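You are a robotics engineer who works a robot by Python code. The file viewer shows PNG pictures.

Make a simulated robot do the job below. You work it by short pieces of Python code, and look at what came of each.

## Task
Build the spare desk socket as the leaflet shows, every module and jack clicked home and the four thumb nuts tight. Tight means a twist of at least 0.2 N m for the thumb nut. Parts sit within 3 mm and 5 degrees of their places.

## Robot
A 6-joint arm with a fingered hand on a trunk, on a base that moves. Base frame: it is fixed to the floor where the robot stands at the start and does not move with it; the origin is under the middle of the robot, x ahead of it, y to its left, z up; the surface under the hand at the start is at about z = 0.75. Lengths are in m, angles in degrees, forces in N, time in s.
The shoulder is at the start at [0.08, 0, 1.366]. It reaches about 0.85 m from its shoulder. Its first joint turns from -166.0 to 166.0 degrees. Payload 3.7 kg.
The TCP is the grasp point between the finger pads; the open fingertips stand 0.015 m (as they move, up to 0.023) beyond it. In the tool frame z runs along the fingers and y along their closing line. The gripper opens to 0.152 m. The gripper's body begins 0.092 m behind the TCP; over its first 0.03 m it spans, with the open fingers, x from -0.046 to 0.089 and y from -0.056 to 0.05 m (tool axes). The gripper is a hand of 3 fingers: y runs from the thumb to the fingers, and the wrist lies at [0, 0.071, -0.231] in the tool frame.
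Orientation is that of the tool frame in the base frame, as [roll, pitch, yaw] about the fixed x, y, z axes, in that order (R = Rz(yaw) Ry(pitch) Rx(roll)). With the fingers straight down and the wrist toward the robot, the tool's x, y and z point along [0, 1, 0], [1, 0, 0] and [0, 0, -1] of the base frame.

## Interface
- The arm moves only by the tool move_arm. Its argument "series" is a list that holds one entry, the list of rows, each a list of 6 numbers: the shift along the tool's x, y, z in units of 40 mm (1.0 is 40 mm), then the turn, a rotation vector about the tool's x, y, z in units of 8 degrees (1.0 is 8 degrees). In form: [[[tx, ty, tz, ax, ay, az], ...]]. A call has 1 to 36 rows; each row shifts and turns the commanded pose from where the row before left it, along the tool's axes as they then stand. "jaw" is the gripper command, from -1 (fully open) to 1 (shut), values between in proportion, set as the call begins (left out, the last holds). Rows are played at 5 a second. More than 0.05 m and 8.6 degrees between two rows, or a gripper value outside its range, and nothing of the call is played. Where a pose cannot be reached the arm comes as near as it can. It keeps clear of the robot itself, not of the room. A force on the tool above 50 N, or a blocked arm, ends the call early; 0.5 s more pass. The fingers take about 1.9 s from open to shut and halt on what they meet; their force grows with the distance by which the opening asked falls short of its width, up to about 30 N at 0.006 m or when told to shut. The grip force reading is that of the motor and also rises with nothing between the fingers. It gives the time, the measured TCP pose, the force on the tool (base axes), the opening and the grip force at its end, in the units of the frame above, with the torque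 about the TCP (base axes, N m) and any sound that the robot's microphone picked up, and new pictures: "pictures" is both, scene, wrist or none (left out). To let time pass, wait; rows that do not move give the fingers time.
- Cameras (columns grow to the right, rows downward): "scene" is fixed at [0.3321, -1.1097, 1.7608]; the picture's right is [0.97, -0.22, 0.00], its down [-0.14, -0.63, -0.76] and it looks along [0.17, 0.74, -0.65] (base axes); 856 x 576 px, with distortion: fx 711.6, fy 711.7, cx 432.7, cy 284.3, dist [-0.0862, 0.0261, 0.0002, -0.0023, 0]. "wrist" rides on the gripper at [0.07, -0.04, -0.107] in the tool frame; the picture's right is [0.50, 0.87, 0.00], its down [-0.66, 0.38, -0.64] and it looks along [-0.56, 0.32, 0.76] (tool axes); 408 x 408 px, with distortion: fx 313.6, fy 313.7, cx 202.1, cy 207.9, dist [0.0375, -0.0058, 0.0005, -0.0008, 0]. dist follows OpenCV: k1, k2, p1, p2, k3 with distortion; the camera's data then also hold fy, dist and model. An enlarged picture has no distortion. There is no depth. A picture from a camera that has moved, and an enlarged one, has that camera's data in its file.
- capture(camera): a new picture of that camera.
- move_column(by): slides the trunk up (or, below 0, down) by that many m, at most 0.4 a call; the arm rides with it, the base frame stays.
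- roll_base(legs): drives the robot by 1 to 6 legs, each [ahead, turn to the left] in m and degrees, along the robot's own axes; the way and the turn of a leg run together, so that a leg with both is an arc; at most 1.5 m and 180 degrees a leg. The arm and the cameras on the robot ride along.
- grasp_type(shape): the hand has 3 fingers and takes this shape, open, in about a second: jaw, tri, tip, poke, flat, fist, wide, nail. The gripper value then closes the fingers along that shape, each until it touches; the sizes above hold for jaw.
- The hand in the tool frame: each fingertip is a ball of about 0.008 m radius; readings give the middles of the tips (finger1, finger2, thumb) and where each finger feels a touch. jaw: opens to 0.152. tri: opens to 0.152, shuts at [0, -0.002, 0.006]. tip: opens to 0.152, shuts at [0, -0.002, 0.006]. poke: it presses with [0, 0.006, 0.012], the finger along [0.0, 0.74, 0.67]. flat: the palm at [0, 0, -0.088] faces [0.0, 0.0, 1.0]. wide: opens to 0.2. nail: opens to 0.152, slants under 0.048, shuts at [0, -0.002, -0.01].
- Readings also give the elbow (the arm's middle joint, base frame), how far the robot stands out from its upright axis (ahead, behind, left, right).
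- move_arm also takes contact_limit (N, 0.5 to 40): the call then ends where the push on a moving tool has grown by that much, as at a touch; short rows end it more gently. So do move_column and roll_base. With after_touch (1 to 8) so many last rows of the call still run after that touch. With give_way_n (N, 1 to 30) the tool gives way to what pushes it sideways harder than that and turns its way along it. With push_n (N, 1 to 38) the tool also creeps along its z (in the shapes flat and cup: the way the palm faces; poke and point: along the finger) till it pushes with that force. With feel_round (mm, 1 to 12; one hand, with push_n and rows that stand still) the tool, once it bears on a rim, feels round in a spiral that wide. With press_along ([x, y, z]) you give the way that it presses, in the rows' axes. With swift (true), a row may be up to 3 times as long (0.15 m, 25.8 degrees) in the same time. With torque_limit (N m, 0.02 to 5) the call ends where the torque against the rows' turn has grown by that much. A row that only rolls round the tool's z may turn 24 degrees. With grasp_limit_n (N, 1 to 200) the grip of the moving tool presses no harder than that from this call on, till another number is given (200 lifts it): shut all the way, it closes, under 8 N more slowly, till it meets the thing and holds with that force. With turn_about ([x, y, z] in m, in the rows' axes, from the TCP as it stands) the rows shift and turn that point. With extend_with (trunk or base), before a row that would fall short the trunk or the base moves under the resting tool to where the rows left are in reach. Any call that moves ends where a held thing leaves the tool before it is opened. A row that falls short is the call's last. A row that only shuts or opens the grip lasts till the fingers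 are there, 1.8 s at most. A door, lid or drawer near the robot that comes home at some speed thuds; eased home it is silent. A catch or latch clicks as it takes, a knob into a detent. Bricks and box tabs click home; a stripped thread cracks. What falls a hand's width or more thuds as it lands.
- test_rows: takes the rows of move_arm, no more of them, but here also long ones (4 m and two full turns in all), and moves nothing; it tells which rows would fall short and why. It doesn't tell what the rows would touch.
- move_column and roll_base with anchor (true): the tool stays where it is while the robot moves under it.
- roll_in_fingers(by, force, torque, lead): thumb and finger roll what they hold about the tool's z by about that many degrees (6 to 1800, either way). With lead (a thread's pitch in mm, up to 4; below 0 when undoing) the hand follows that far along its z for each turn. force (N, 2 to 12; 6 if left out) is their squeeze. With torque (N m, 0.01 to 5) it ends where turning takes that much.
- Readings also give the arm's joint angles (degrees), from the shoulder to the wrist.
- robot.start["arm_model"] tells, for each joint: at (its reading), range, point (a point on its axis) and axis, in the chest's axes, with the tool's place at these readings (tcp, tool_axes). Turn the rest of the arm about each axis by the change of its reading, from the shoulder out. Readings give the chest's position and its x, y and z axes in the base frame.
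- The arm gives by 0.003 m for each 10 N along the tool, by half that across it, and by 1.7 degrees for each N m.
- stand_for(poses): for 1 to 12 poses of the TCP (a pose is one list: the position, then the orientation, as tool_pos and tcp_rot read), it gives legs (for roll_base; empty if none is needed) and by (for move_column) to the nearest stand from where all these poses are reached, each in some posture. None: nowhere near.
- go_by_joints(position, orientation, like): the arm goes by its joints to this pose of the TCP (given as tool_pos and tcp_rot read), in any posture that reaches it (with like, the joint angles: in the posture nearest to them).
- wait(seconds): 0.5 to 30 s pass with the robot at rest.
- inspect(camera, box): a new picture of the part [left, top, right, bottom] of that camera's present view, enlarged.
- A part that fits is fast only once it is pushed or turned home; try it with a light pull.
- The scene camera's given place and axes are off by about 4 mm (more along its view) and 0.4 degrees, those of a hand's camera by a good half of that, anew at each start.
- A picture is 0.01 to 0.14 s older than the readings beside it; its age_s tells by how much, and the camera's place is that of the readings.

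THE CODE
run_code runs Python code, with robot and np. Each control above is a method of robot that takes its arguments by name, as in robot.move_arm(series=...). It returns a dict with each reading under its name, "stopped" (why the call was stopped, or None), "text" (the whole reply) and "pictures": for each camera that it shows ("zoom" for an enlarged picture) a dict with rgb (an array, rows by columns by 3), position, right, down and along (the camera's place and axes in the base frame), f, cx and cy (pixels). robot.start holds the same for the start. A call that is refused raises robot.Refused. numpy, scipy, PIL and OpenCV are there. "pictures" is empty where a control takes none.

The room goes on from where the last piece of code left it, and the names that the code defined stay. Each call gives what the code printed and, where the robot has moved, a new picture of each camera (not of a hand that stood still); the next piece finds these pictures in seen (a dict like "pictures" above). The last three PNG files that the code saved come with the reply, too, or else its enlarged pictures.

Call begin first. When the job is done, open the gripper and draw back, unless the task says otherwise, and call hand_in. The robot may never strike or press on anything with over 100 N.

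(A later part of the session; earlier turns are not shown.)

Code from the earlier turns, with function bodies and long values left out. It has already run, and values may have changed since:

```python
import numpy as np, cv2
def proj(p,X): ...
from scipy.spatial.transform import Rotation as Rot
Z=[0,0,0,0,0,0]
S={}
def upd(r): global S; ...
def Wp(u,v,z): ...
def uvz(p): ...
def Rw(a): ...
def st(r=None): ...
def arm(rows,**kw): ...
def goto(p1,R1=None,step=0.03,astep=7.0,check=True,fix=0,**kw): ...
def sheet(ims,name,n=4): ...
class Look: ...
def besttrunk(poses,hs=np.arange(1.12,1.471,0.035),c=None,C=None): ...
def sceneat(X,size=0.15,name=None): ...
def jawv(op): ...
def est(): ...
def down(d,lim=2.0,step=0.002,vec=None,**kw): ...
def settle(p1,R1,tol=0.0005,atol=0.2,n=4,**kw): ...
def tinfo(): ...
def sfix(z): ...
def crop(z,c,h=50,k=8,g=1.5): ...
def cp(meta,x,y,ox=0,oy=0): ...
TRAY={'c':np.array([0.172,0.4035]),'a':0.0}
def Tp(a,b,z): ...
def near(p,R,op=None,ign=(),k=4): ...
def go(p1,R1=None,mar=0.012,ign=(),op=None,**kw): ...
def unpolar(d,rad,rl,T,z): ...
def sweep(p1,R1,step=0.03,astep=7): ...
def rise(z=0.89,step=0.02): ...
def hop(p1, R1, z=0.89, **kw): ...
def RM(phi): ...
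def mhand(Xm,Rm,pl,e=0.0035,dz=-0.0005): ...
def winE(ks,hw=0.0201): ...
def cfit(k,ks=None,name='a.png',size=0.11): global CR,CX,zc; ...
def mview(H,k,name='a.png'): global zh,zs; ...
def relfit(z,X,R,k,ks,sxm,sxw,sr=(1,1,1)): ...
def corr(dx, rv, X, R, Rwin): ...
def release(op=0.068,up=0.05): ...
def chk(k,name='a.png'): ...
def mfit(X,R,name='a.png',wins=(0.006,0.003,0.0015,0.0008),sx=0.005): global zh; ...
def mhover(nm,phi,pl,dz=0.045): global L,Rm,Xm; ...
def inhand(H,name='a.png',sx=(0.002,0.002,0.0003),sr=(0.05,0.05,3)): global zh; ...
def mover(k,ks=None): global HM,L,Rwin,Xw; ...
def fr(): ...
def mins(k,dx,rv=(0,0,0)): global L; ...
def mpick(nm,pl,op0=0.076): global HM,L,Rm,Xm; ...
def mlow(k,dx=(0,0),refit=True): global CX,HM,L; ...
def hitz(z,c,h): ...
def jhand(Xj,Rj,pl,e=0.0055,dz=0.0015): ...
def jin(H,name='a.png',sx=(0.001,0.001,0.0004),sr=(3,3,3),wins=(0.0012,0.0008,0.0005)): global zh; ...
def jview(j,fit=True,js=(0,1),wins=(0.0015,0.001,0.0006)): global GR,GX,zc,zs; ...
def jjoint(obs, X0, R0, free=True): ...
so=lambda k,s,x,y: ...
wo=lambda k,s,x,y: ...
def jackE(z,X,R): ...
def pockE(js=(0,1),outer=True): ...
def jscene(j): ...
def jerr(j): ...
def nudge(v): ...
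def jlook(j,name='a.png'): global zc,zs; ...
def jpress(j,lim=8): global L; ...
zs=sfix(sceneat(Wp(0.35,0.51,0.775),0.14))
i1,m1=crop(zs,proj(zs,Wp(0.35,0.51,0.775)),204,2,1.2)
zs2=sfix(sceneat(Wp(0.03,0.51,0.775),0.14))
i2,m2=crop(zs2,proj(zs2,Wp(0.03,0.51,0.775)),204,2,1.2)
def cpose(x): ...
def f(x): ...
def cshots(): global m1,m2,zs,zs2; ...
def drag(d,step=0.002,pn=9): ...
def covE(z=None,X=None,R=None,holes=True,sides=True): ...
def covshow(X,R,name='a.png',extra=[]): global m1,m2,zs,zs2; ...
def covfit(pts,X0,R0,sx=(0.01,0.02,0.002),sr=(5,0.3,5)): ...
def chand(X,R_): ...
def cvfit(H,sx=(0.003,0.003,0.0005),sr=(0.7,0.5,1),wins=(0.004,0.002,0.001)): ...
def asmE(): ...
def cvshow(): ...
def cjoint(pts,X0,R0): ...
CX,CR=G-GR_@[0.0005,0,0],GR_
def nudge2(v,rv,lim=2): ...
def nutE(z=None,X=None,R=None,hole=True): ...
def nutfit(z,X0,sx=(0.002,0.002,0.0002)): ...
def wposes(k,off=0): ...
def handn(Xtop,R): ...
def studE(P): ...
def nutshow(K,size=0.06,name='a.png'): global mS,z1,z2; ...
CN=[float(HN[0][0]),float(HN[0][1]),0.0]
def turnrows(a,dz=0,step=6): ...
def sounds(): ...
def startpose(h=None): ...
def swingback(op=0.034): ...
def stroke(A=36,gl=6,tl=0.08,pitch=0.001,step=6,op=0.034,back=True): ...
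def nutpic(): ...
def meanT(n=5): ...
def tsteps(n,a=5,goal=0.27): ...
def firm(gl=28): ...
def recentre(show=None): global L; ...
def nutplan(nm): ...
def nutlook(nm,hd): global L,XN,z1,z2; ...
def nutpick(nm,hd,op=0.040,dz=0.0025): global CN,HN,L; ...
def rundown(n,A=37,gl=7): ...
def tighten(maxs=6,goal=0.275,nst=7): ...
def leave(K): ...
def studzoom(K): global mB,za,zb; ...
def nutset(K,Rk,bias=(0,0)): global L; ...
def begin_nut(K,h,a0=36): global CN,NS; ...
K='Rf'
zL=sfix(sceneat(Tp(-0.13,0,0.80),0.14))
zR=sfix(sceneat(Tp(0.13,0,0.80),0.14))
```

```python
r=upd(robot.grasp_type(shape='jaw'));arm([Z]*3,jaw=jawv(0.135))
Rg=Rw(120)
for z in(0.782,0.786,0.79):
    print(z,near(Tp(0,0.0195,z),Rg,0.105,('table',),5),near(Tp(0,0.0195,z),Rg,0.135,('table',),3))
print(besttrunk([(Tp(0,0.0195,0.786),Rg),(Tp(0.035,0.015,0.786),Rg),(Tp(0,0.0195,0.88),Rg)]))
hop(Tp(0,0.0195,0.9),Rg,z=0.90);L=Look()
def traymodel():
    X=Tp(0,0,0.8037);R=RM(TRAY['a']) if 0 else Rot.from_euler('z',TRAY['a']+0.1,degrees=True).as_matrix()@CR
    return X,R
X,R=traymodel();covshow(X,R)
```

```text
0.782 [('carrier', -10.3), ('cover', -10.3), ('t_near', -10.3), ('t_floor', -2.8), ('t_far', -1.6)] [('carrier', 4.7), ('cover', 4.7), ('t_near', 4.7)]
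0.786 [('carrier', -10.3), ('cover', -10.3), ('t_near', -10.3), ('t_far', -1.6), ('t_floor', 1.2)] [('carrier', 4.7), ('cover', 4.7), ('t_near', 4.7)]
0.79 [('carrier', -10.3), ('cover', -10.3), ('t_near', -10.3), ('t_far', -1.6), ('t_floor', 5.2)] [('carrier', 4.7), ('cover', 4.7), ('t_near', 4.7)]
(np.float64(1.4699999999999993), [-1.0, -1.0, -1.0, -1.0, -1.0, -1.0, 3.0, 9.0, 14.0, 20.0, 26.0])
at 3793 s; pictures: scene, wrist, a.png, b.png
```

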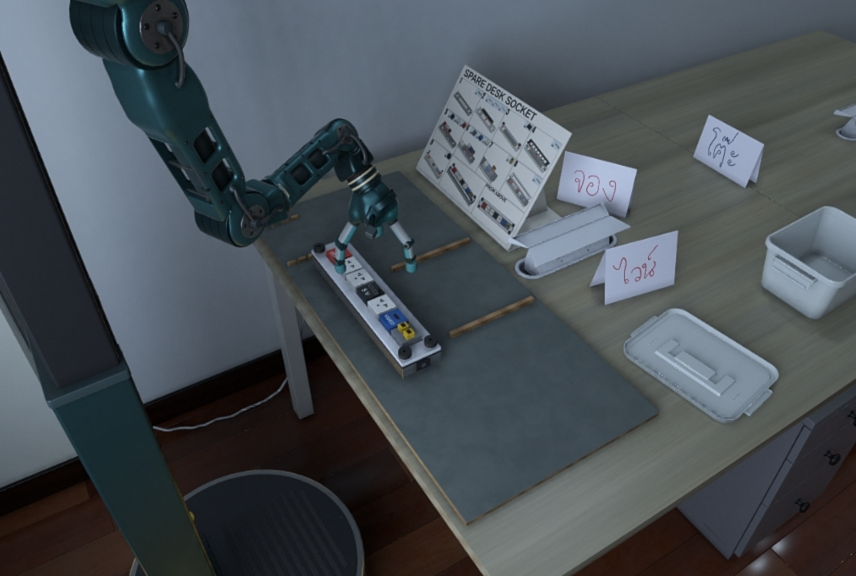

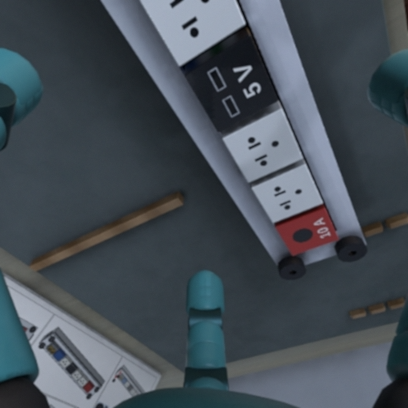

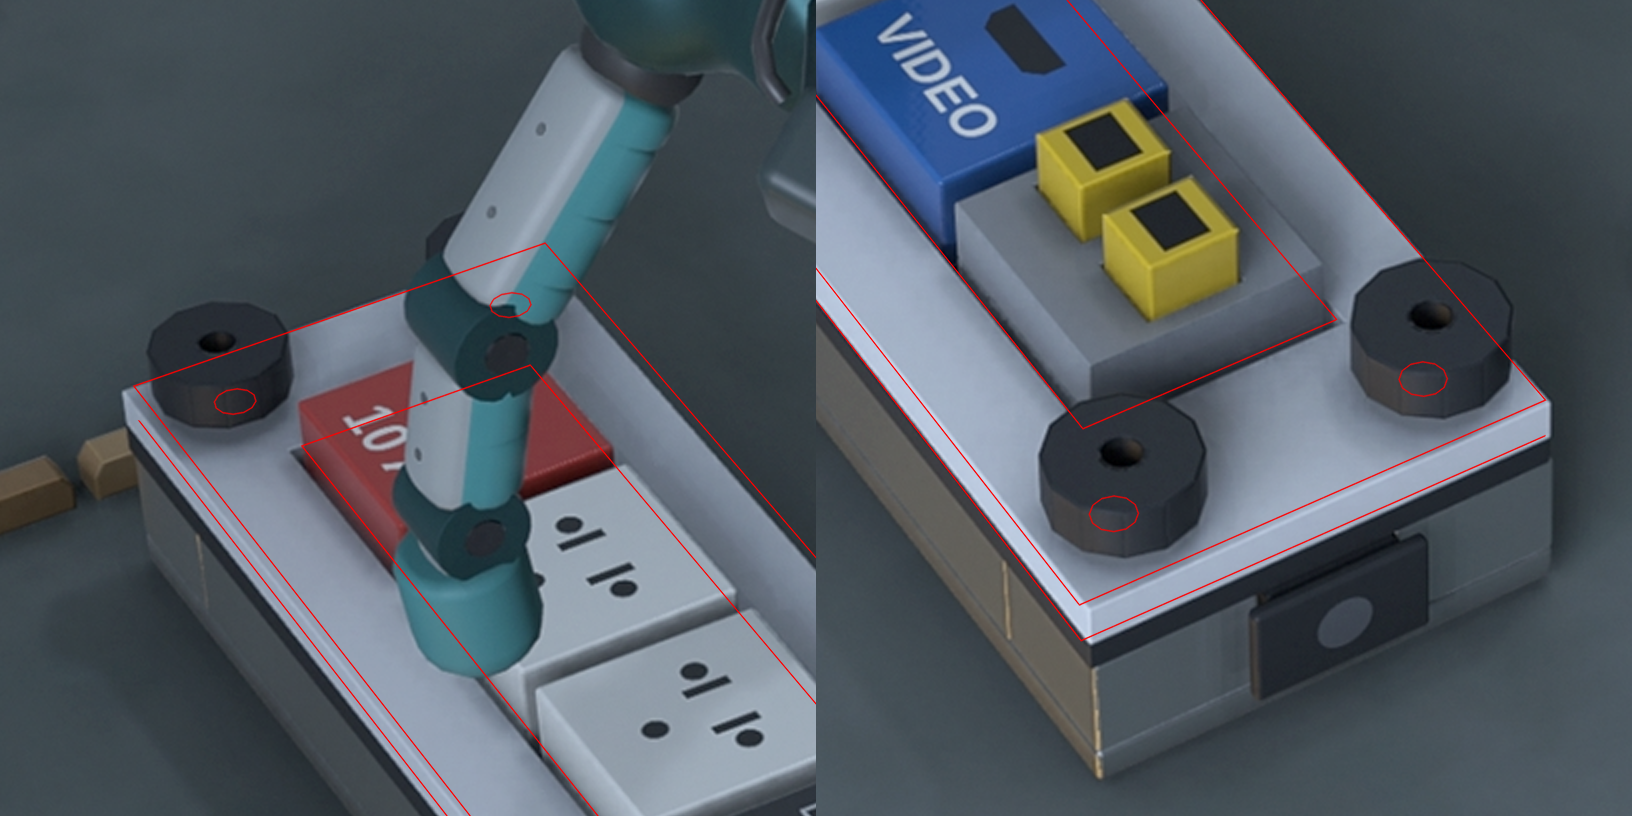

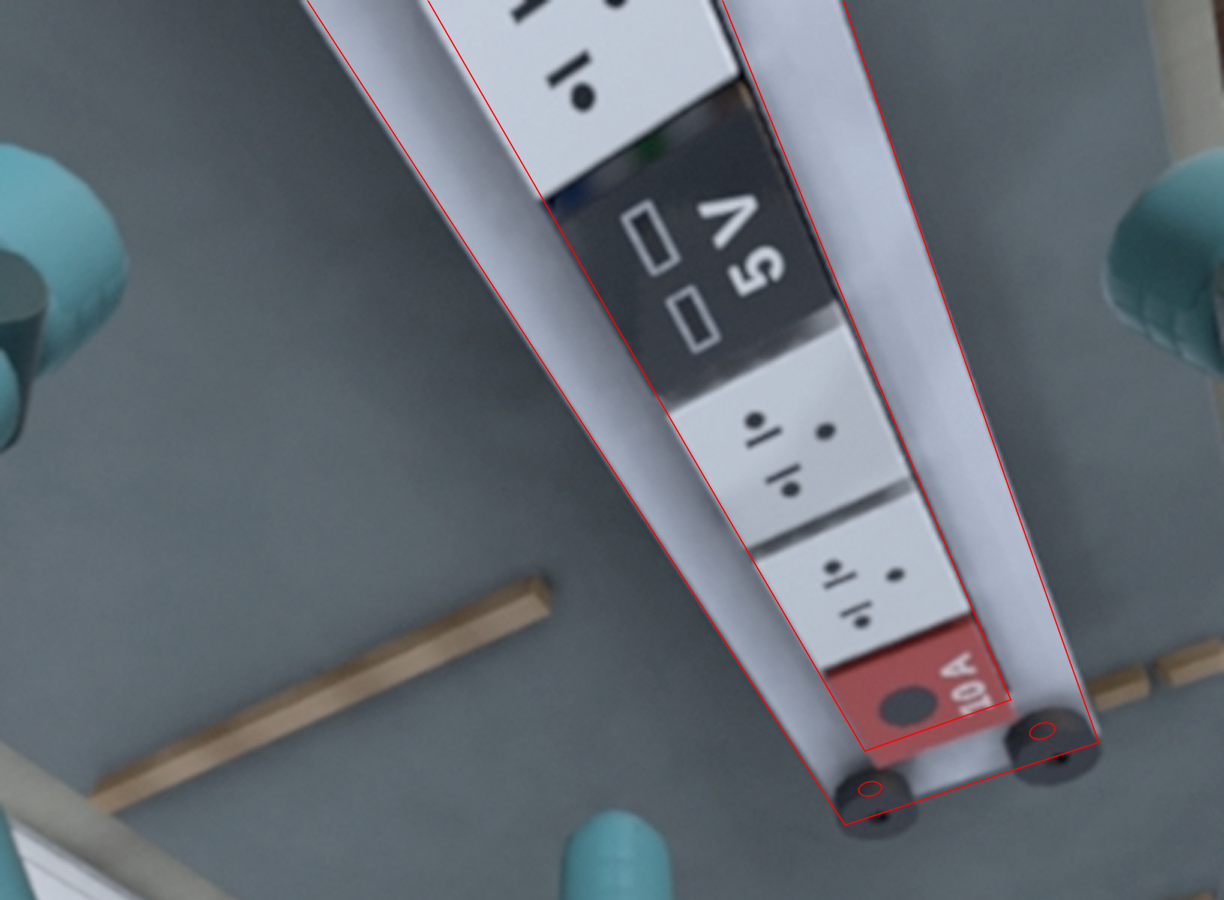

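```python
arm([Z]*3,jaw=jawv(0.142))
pg=Tp(0,0.0167,0.786);print(near(pg,Rg,0.142,('table',),4))
go(pg+[0,0,0.06],Rg,mar=0.003);L=settle(pg+[0,0,0.05],Rg,tol=0.001,n=2)
r=down(0.05,lim=3,step=0.005);assert not r['stopped'];st()
for o in(0.128,0.122,0.118,0.114,0.110,0.104):
    arm([Z]*3,jaw=jawv(o),grasp_limit_n=16);print(o,fr(),np.round(uvz(np.array(S['mean force'])),1))
tinfo()
```

```text
[('carrier', 4.8), ('cover', 4.8), ('t_far', 4.8), ('t_floor', 8.3)]
settle 1 err uvz mm [ 0.2 -0.1 -0.4] rot [0.01 0.13 0.07]
t 3799.3 uvz [0.1657 0.4263 0.786 ] head 119.9 tilt 0.2 F [-0.5, -0.2, 0.3] T [0.03, 0.0, -0.01] open 0.1388 gf 0.0 q [-26.2, 14.8, 0.0, 53.9, -42.4, -72.5, -77.5] ch 1.466 
0.128 ([72.8, 72.2, 73.3], [False, False, False], 0.1) [ 0.1  0.4 -0.1]
0.122 ([65.4, 62.5, 65.3], [True, True, True], 2.0) [ 0.6  2.  -0.1]
0.118 ([67.1, 66.9, 67.9], [False, True, True], 0.0) [-0.7  2.3 -0.1]
0.114 ([65.9, 62.6, 64.4], [True, True, True], 1.8) [0.5 3.9 0.2]
0.11 ([65.9, 60.7, 64.6], [True, True, True], 2.7) [ 1.2  4.4 -0.1]
0.104 ([65.9, 58.3, 60.6], [True, True, True], 16.3) [1.2 5.2 0.1]
  finger 0 touch uvz [0.1667 0.3684 0.7806] from ball mm [0.3 5.1 0.9]
  finger 1 touch uvz [0.1176 0.4521 0.7803] from ball mm [ 1.5 -6.3 -0.2]
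  finger 2 touch uvz [0.2199 0.4532 0.7825] from ball mm [ 1.  -6.6  1.7]
at 3807 s; pictures: scene, wrist
```

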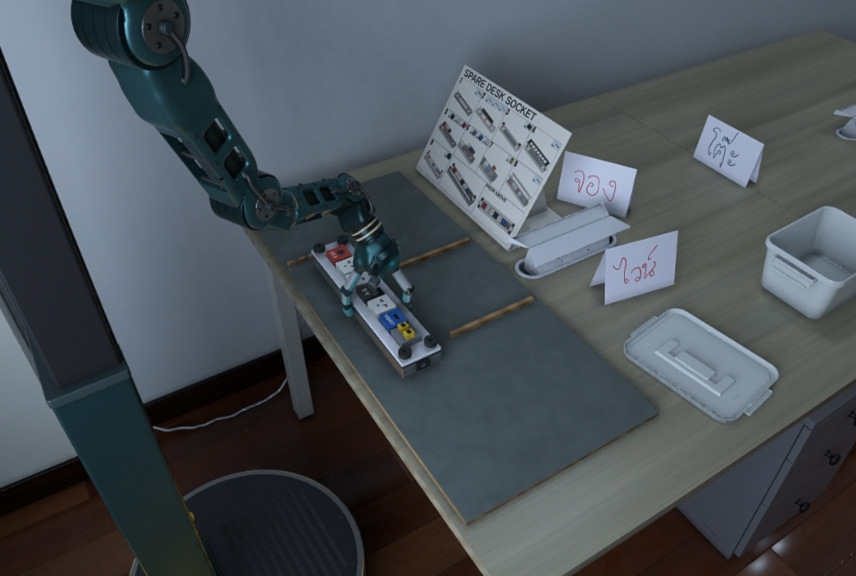

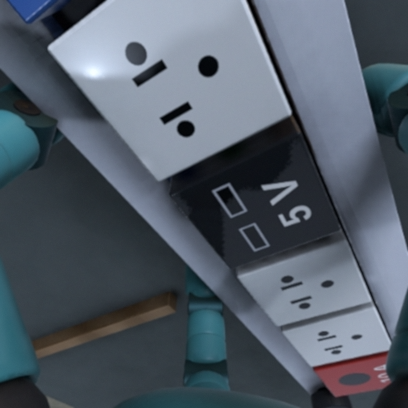

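```python
p,R=est()
r=goto(p+Wp(0.0345,-0.005,0),R,step=0.003,check=False,contact_limit=14);st();print(fr())
L=Look();X=Wp(0.2001,0.4049,0.8037);Rm=Rot.from_euler('z',0.1,degrees=True).as_matrix()@CR;covshow(X,Rm)
```

```text
t 3809.7 uvz [0.1963 0.4218 0.7865] head 119.9 tilt 0.6 F [-0.2, 9.1, 0.5] T [0.12, -0.17, -0.03] open 0.104 gf 5.4 q [-21.5, 10.3, 0.0, 60.6, -42.5, -70.6, -82.0] ch 1.467 
   | touch: [[0.0542, 0.0313, 0.0056], [-0.0425, 0.0309, 0.0059], [0.0051, -0.053, 0.006]]
([68.0, 55.2, 55.6], [True, True, True], 5.4)
at 3810 s; pictures: scene, wrist, a.png, b.png
```

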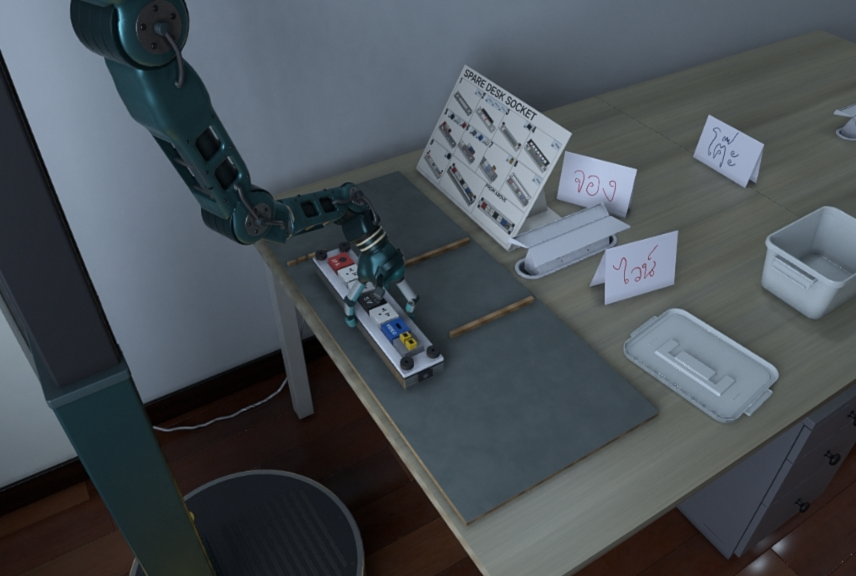

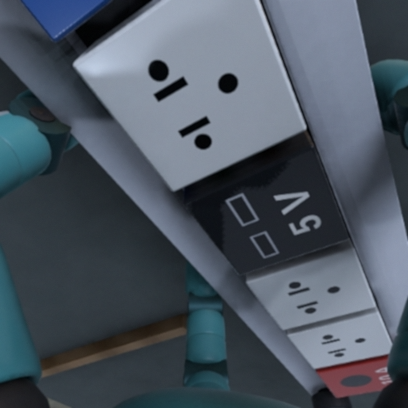

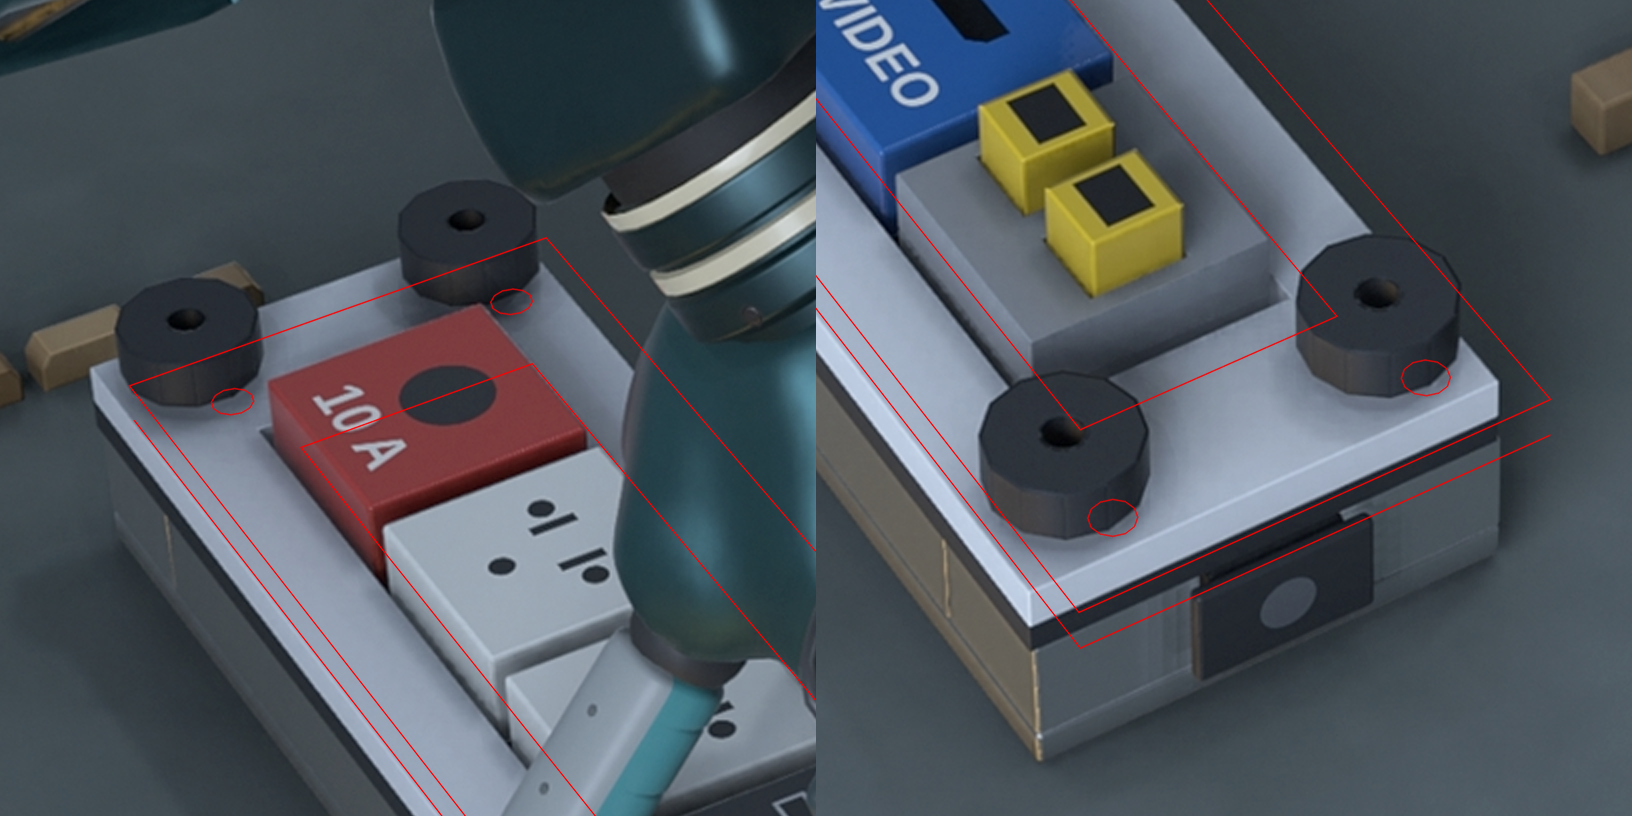

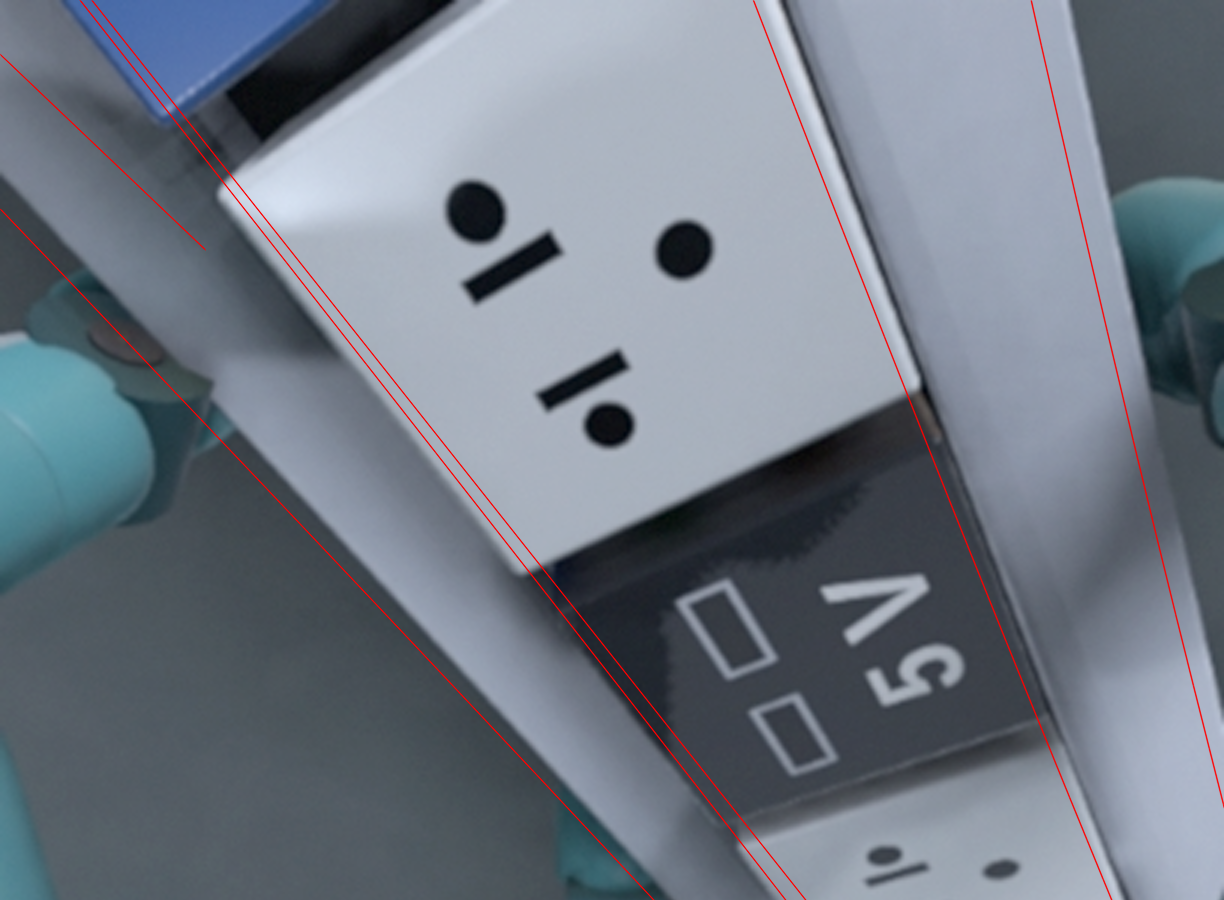

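```python
e1=hitz(zs,cp(m1,1030,593,816),0.8037)-(X+Rm@[0.2,-0.042,0]);e2=hitz(zs2,cp(m2,90,368),0.8037)-(X+Rm@[-0.2,-0.042,0]);print(np.round(uvz(e1)*1000,1),np.round(uvz(e2)*1000,1))
arm([Z]*3,jaw=jawv(0.097),grasp_limit_n=18);print(fr())
p,R=est();e=(e1+e2)/2+Wp(0,0.0008,0);e[2]=0
r=goto(p-e+Wp(0.0025,0.0005,0),R,step=0.002,check=False,contact_limit=14);st();print(fr())
L=Look();covshow(X,Rm)
```

```text
[-7.1 -4.3 -0. ] [-8.4 -3.9  0. ]
([69.9, 52.8, 53.3], [True, True, True], 7.1)
t 3813.0 uvz [0.2072 0.4232 0.7849] head 119.8 tilt 0.3 F [-5.7, 9.5, 0.8] T [0.17, -0.25, -0.19] open 0.0982 gf 5.5 q [-19.8, 10.1, 0.0, 60.5, -42.7, -69.6, -83.3] ch 1.465 
   | touch: [[0.0551, 0.0317, 0.0053], [-0.0408, 0.0298, 0.0058], [0.0053, -0.0501, 0.0066]]
([69.6, 53.2, 53.2], [True, True, True], 5.5)
at 3814 s; pictures: scene, wrist, a.png, b.png
```

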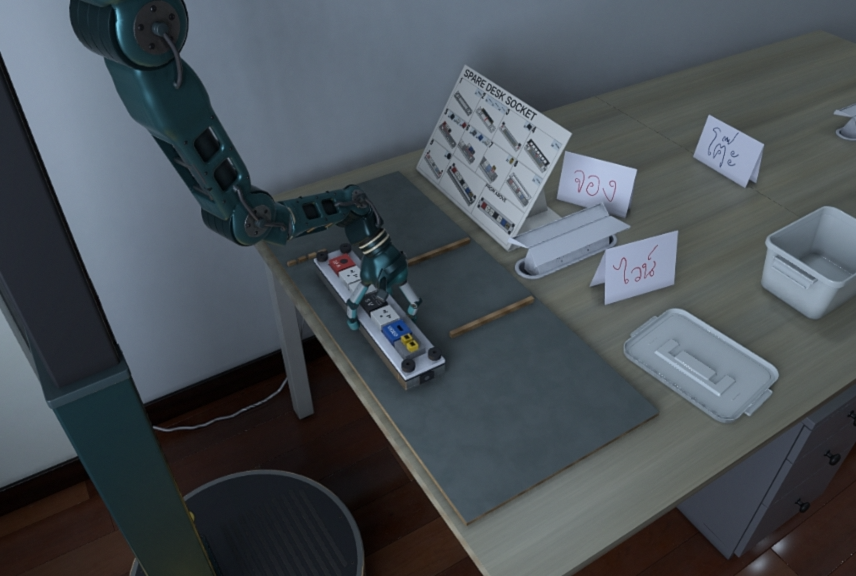

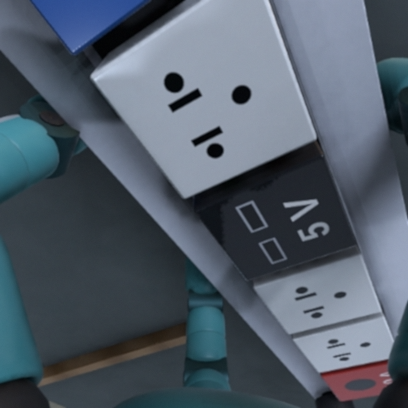

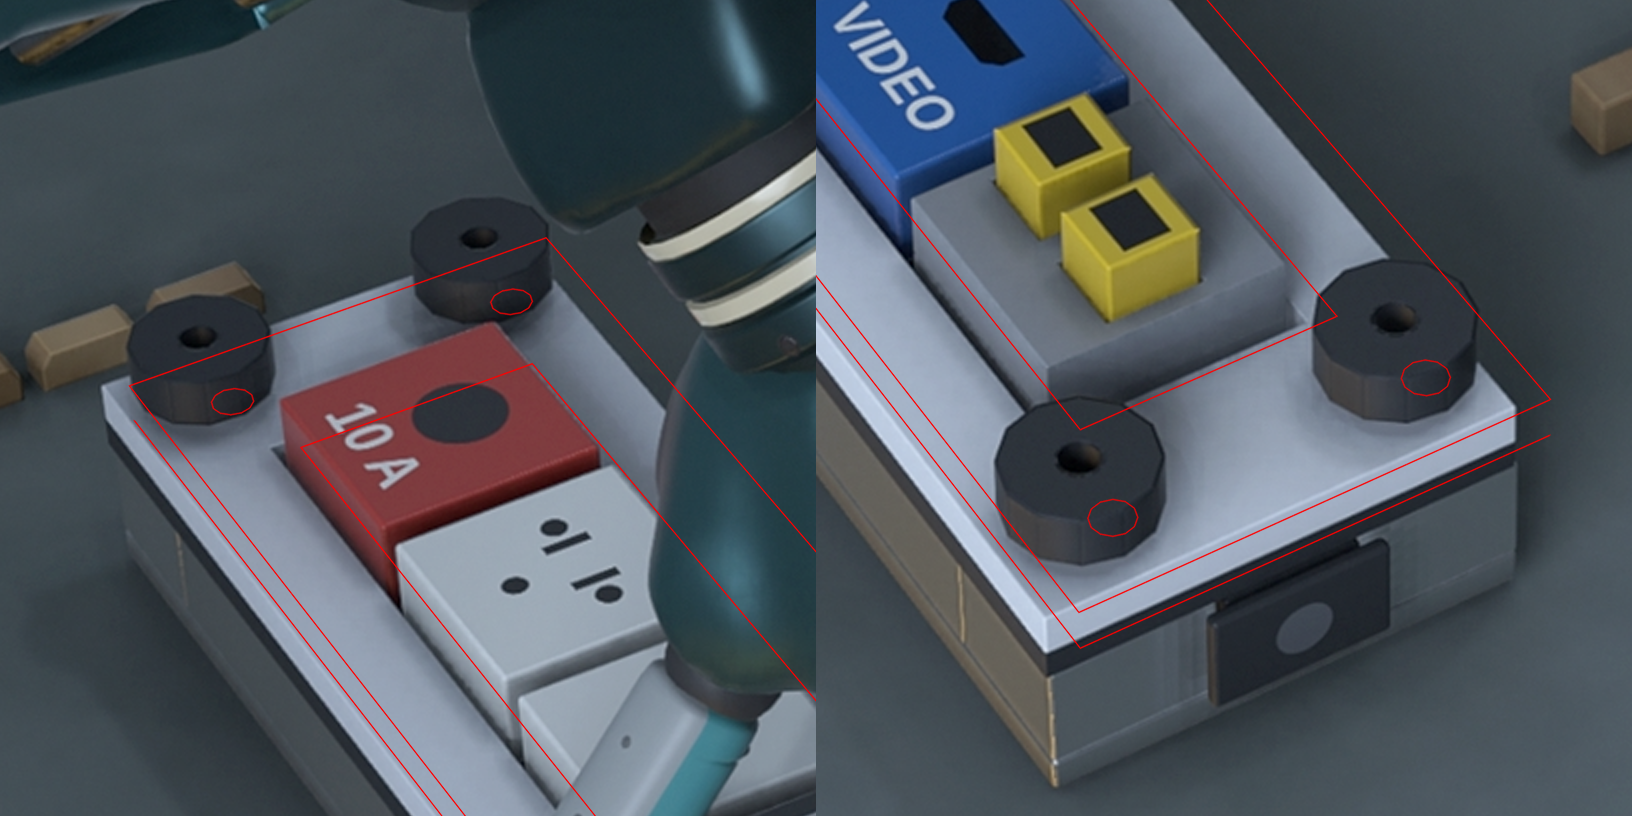

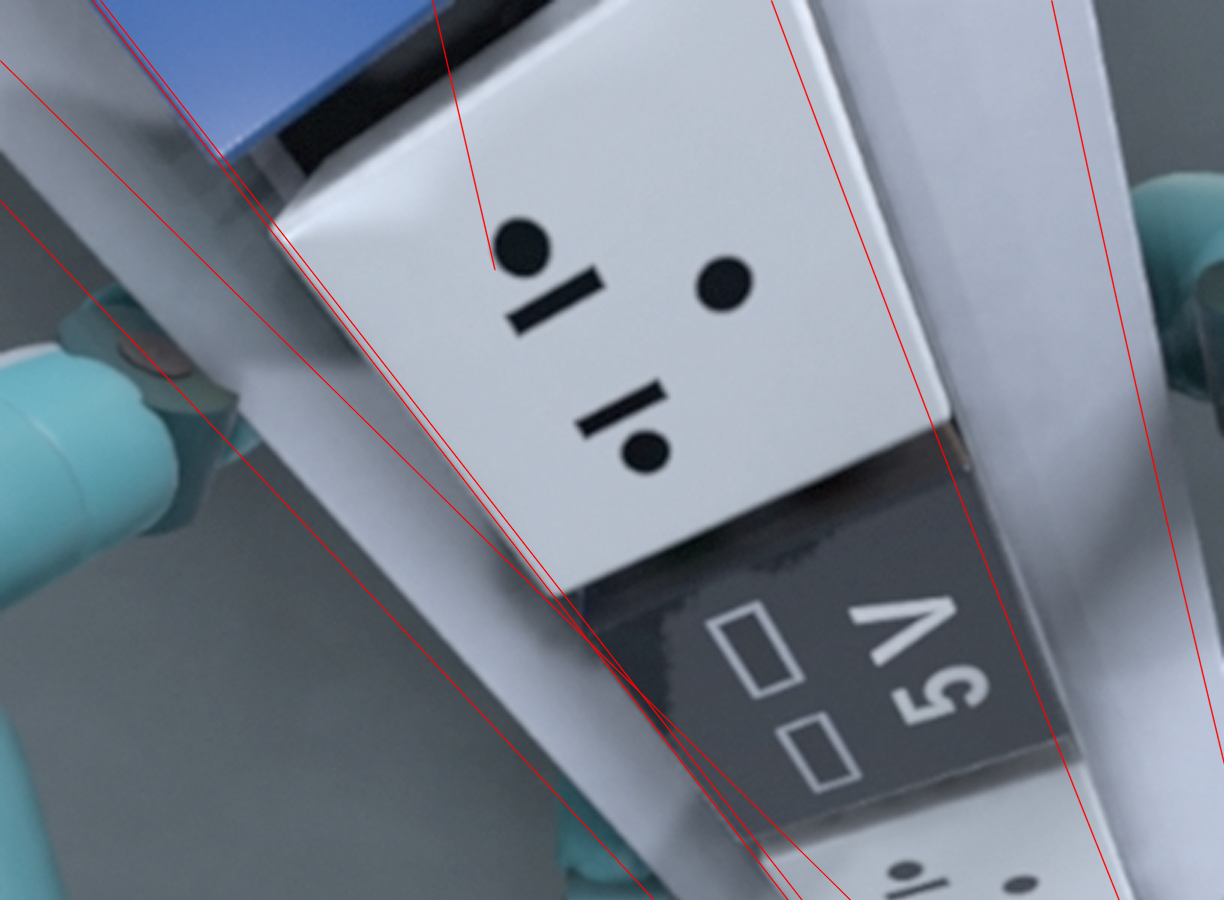

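```python
p,R=est()
r=goto(p+Wp(0.001,0.0065,0),R,step=0.002,check=False,contact_limit=14);st();print(fr())
L=Look();covshow(X,Rm)
```

```text
t 3814.9 uvz [0.2103 0.4247 0.7849] head 119.9 tilt 0.3 F [-8.8, 3.2, -1.3] T [0.09, -0.17, -0.4] open 0.0958 gf 7.3 q [-19.1, 10.8, 0.0, 59.2, -42.8, -69.3, -83.7] ch 1.467 
   | touch: [[0.0554, 0.032, 0.0052], [-0.0392, 0.0286, 0.0066], [0.005, -0.049, 0.006]]
([69.6, 50.9, 51.7], [True, True, True], 7.3)
at 3815 s; pictures: scene, wrist, a.png, b.png
```

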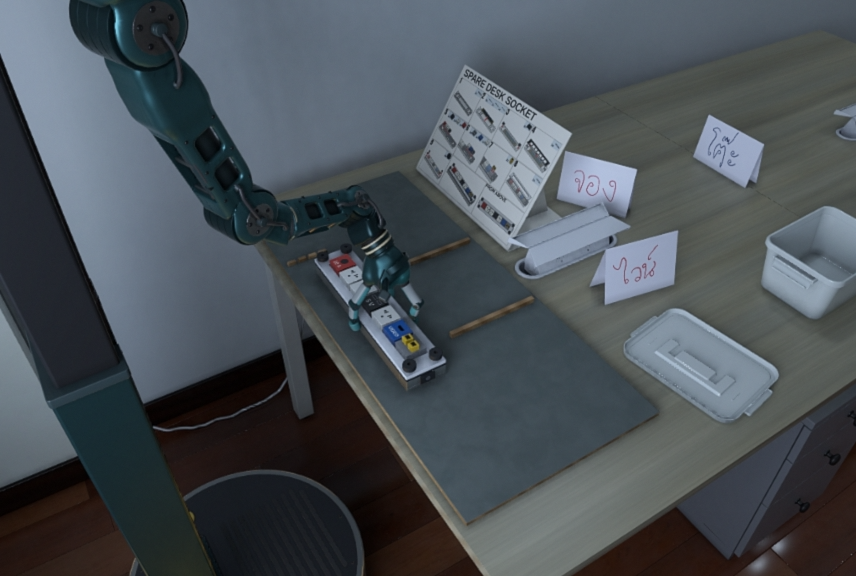

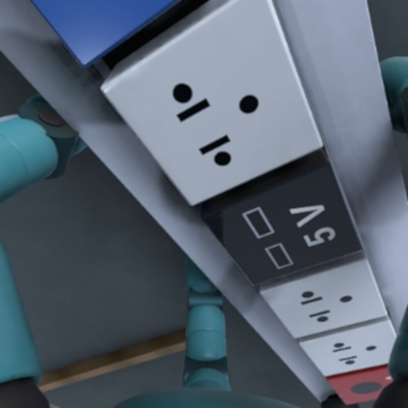

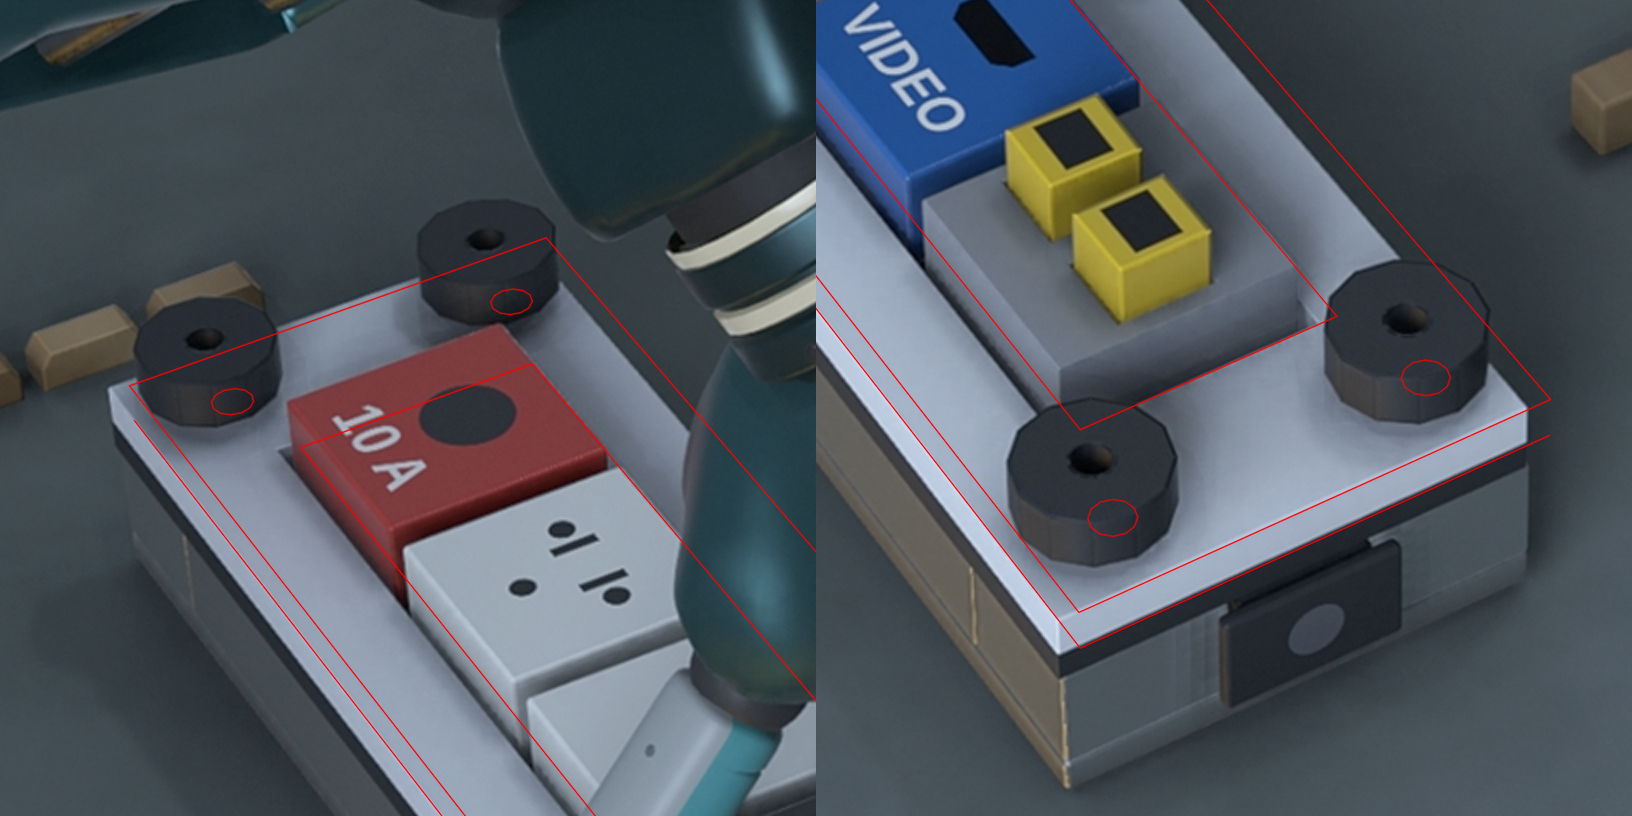

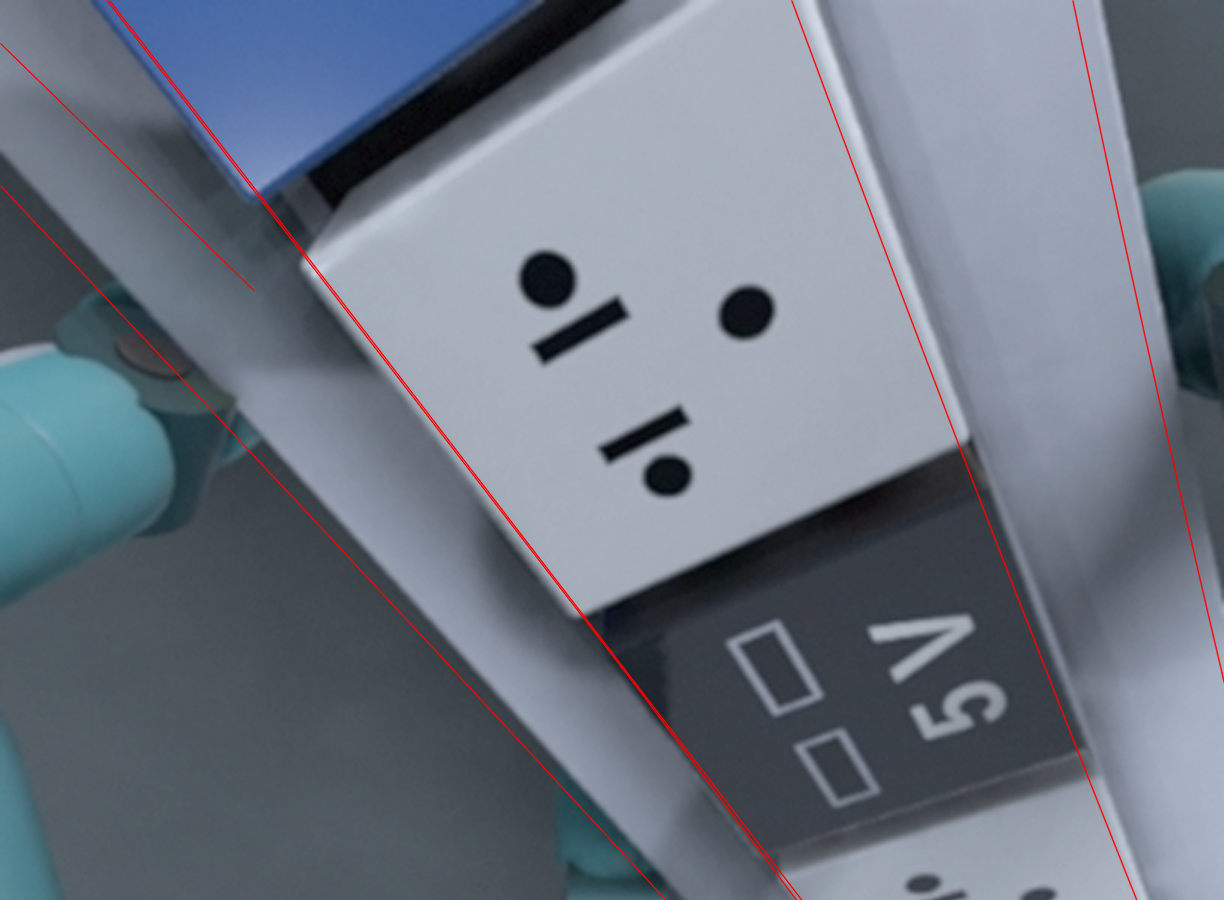

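```python
p,R=est()
r=goto(p+Wp(-0.001,0.005,0),R,step=0.002,check=False,contact_limit=14);st()
arm([Z]*4,jaw=jawv(0.118));arm([Z]*4,jaw=jawv(0.150));st();print(fr())
TRAY['c']=np.array([0.1995,0.4035]);TRAY['a']=0.0
p,R=est();print(near(p,R,0.15,('table',),3))
r=goto(p+[0,0,0.055],R,step=0.005,check=False,contact_limit=3);assert not r['stopped']
go(p+[0,0,0.12],R);L=Look();covshow(X,Rm)
```

```text
t 3816.6 uvz [0.2124 0.4267 0.7856] head 120.0 tilt 0.4 F [-9.9, -1.7, -1.7] T [0.14, -0.31, -0.24] open 0.0938 gf 2.7 q [-18.7, 11.3, 0.0, 58.4, -43.1, -68.8, -83.8] ch 1.466 
   | touch: [[0.0575, 0.0331, 0.0049], [-0.0378, 0.0277, 0.0062], [0.0061, -0.048, 0.0068]]
t 3821.2 uvz [0.2148 0.4261 0.7842] head 119.6 tilt 0.5 F [-0.62, -0.18, 0.28] T [-0.02, 0.01, 0.01] open 0.1509 gf 0.1 q [-18.8, 10.8, 0.0, 59.0, -43.0, -69.2, -83.6] ch 1.468 
([83.6, 84.2, 83.9], [False, False, False], 0.1)
[('mat', 8.4), ('carrier', 10.3), ('cover', 10.3)]
at 3826 s; pictures: scene, wrist, a.png, b.png
```

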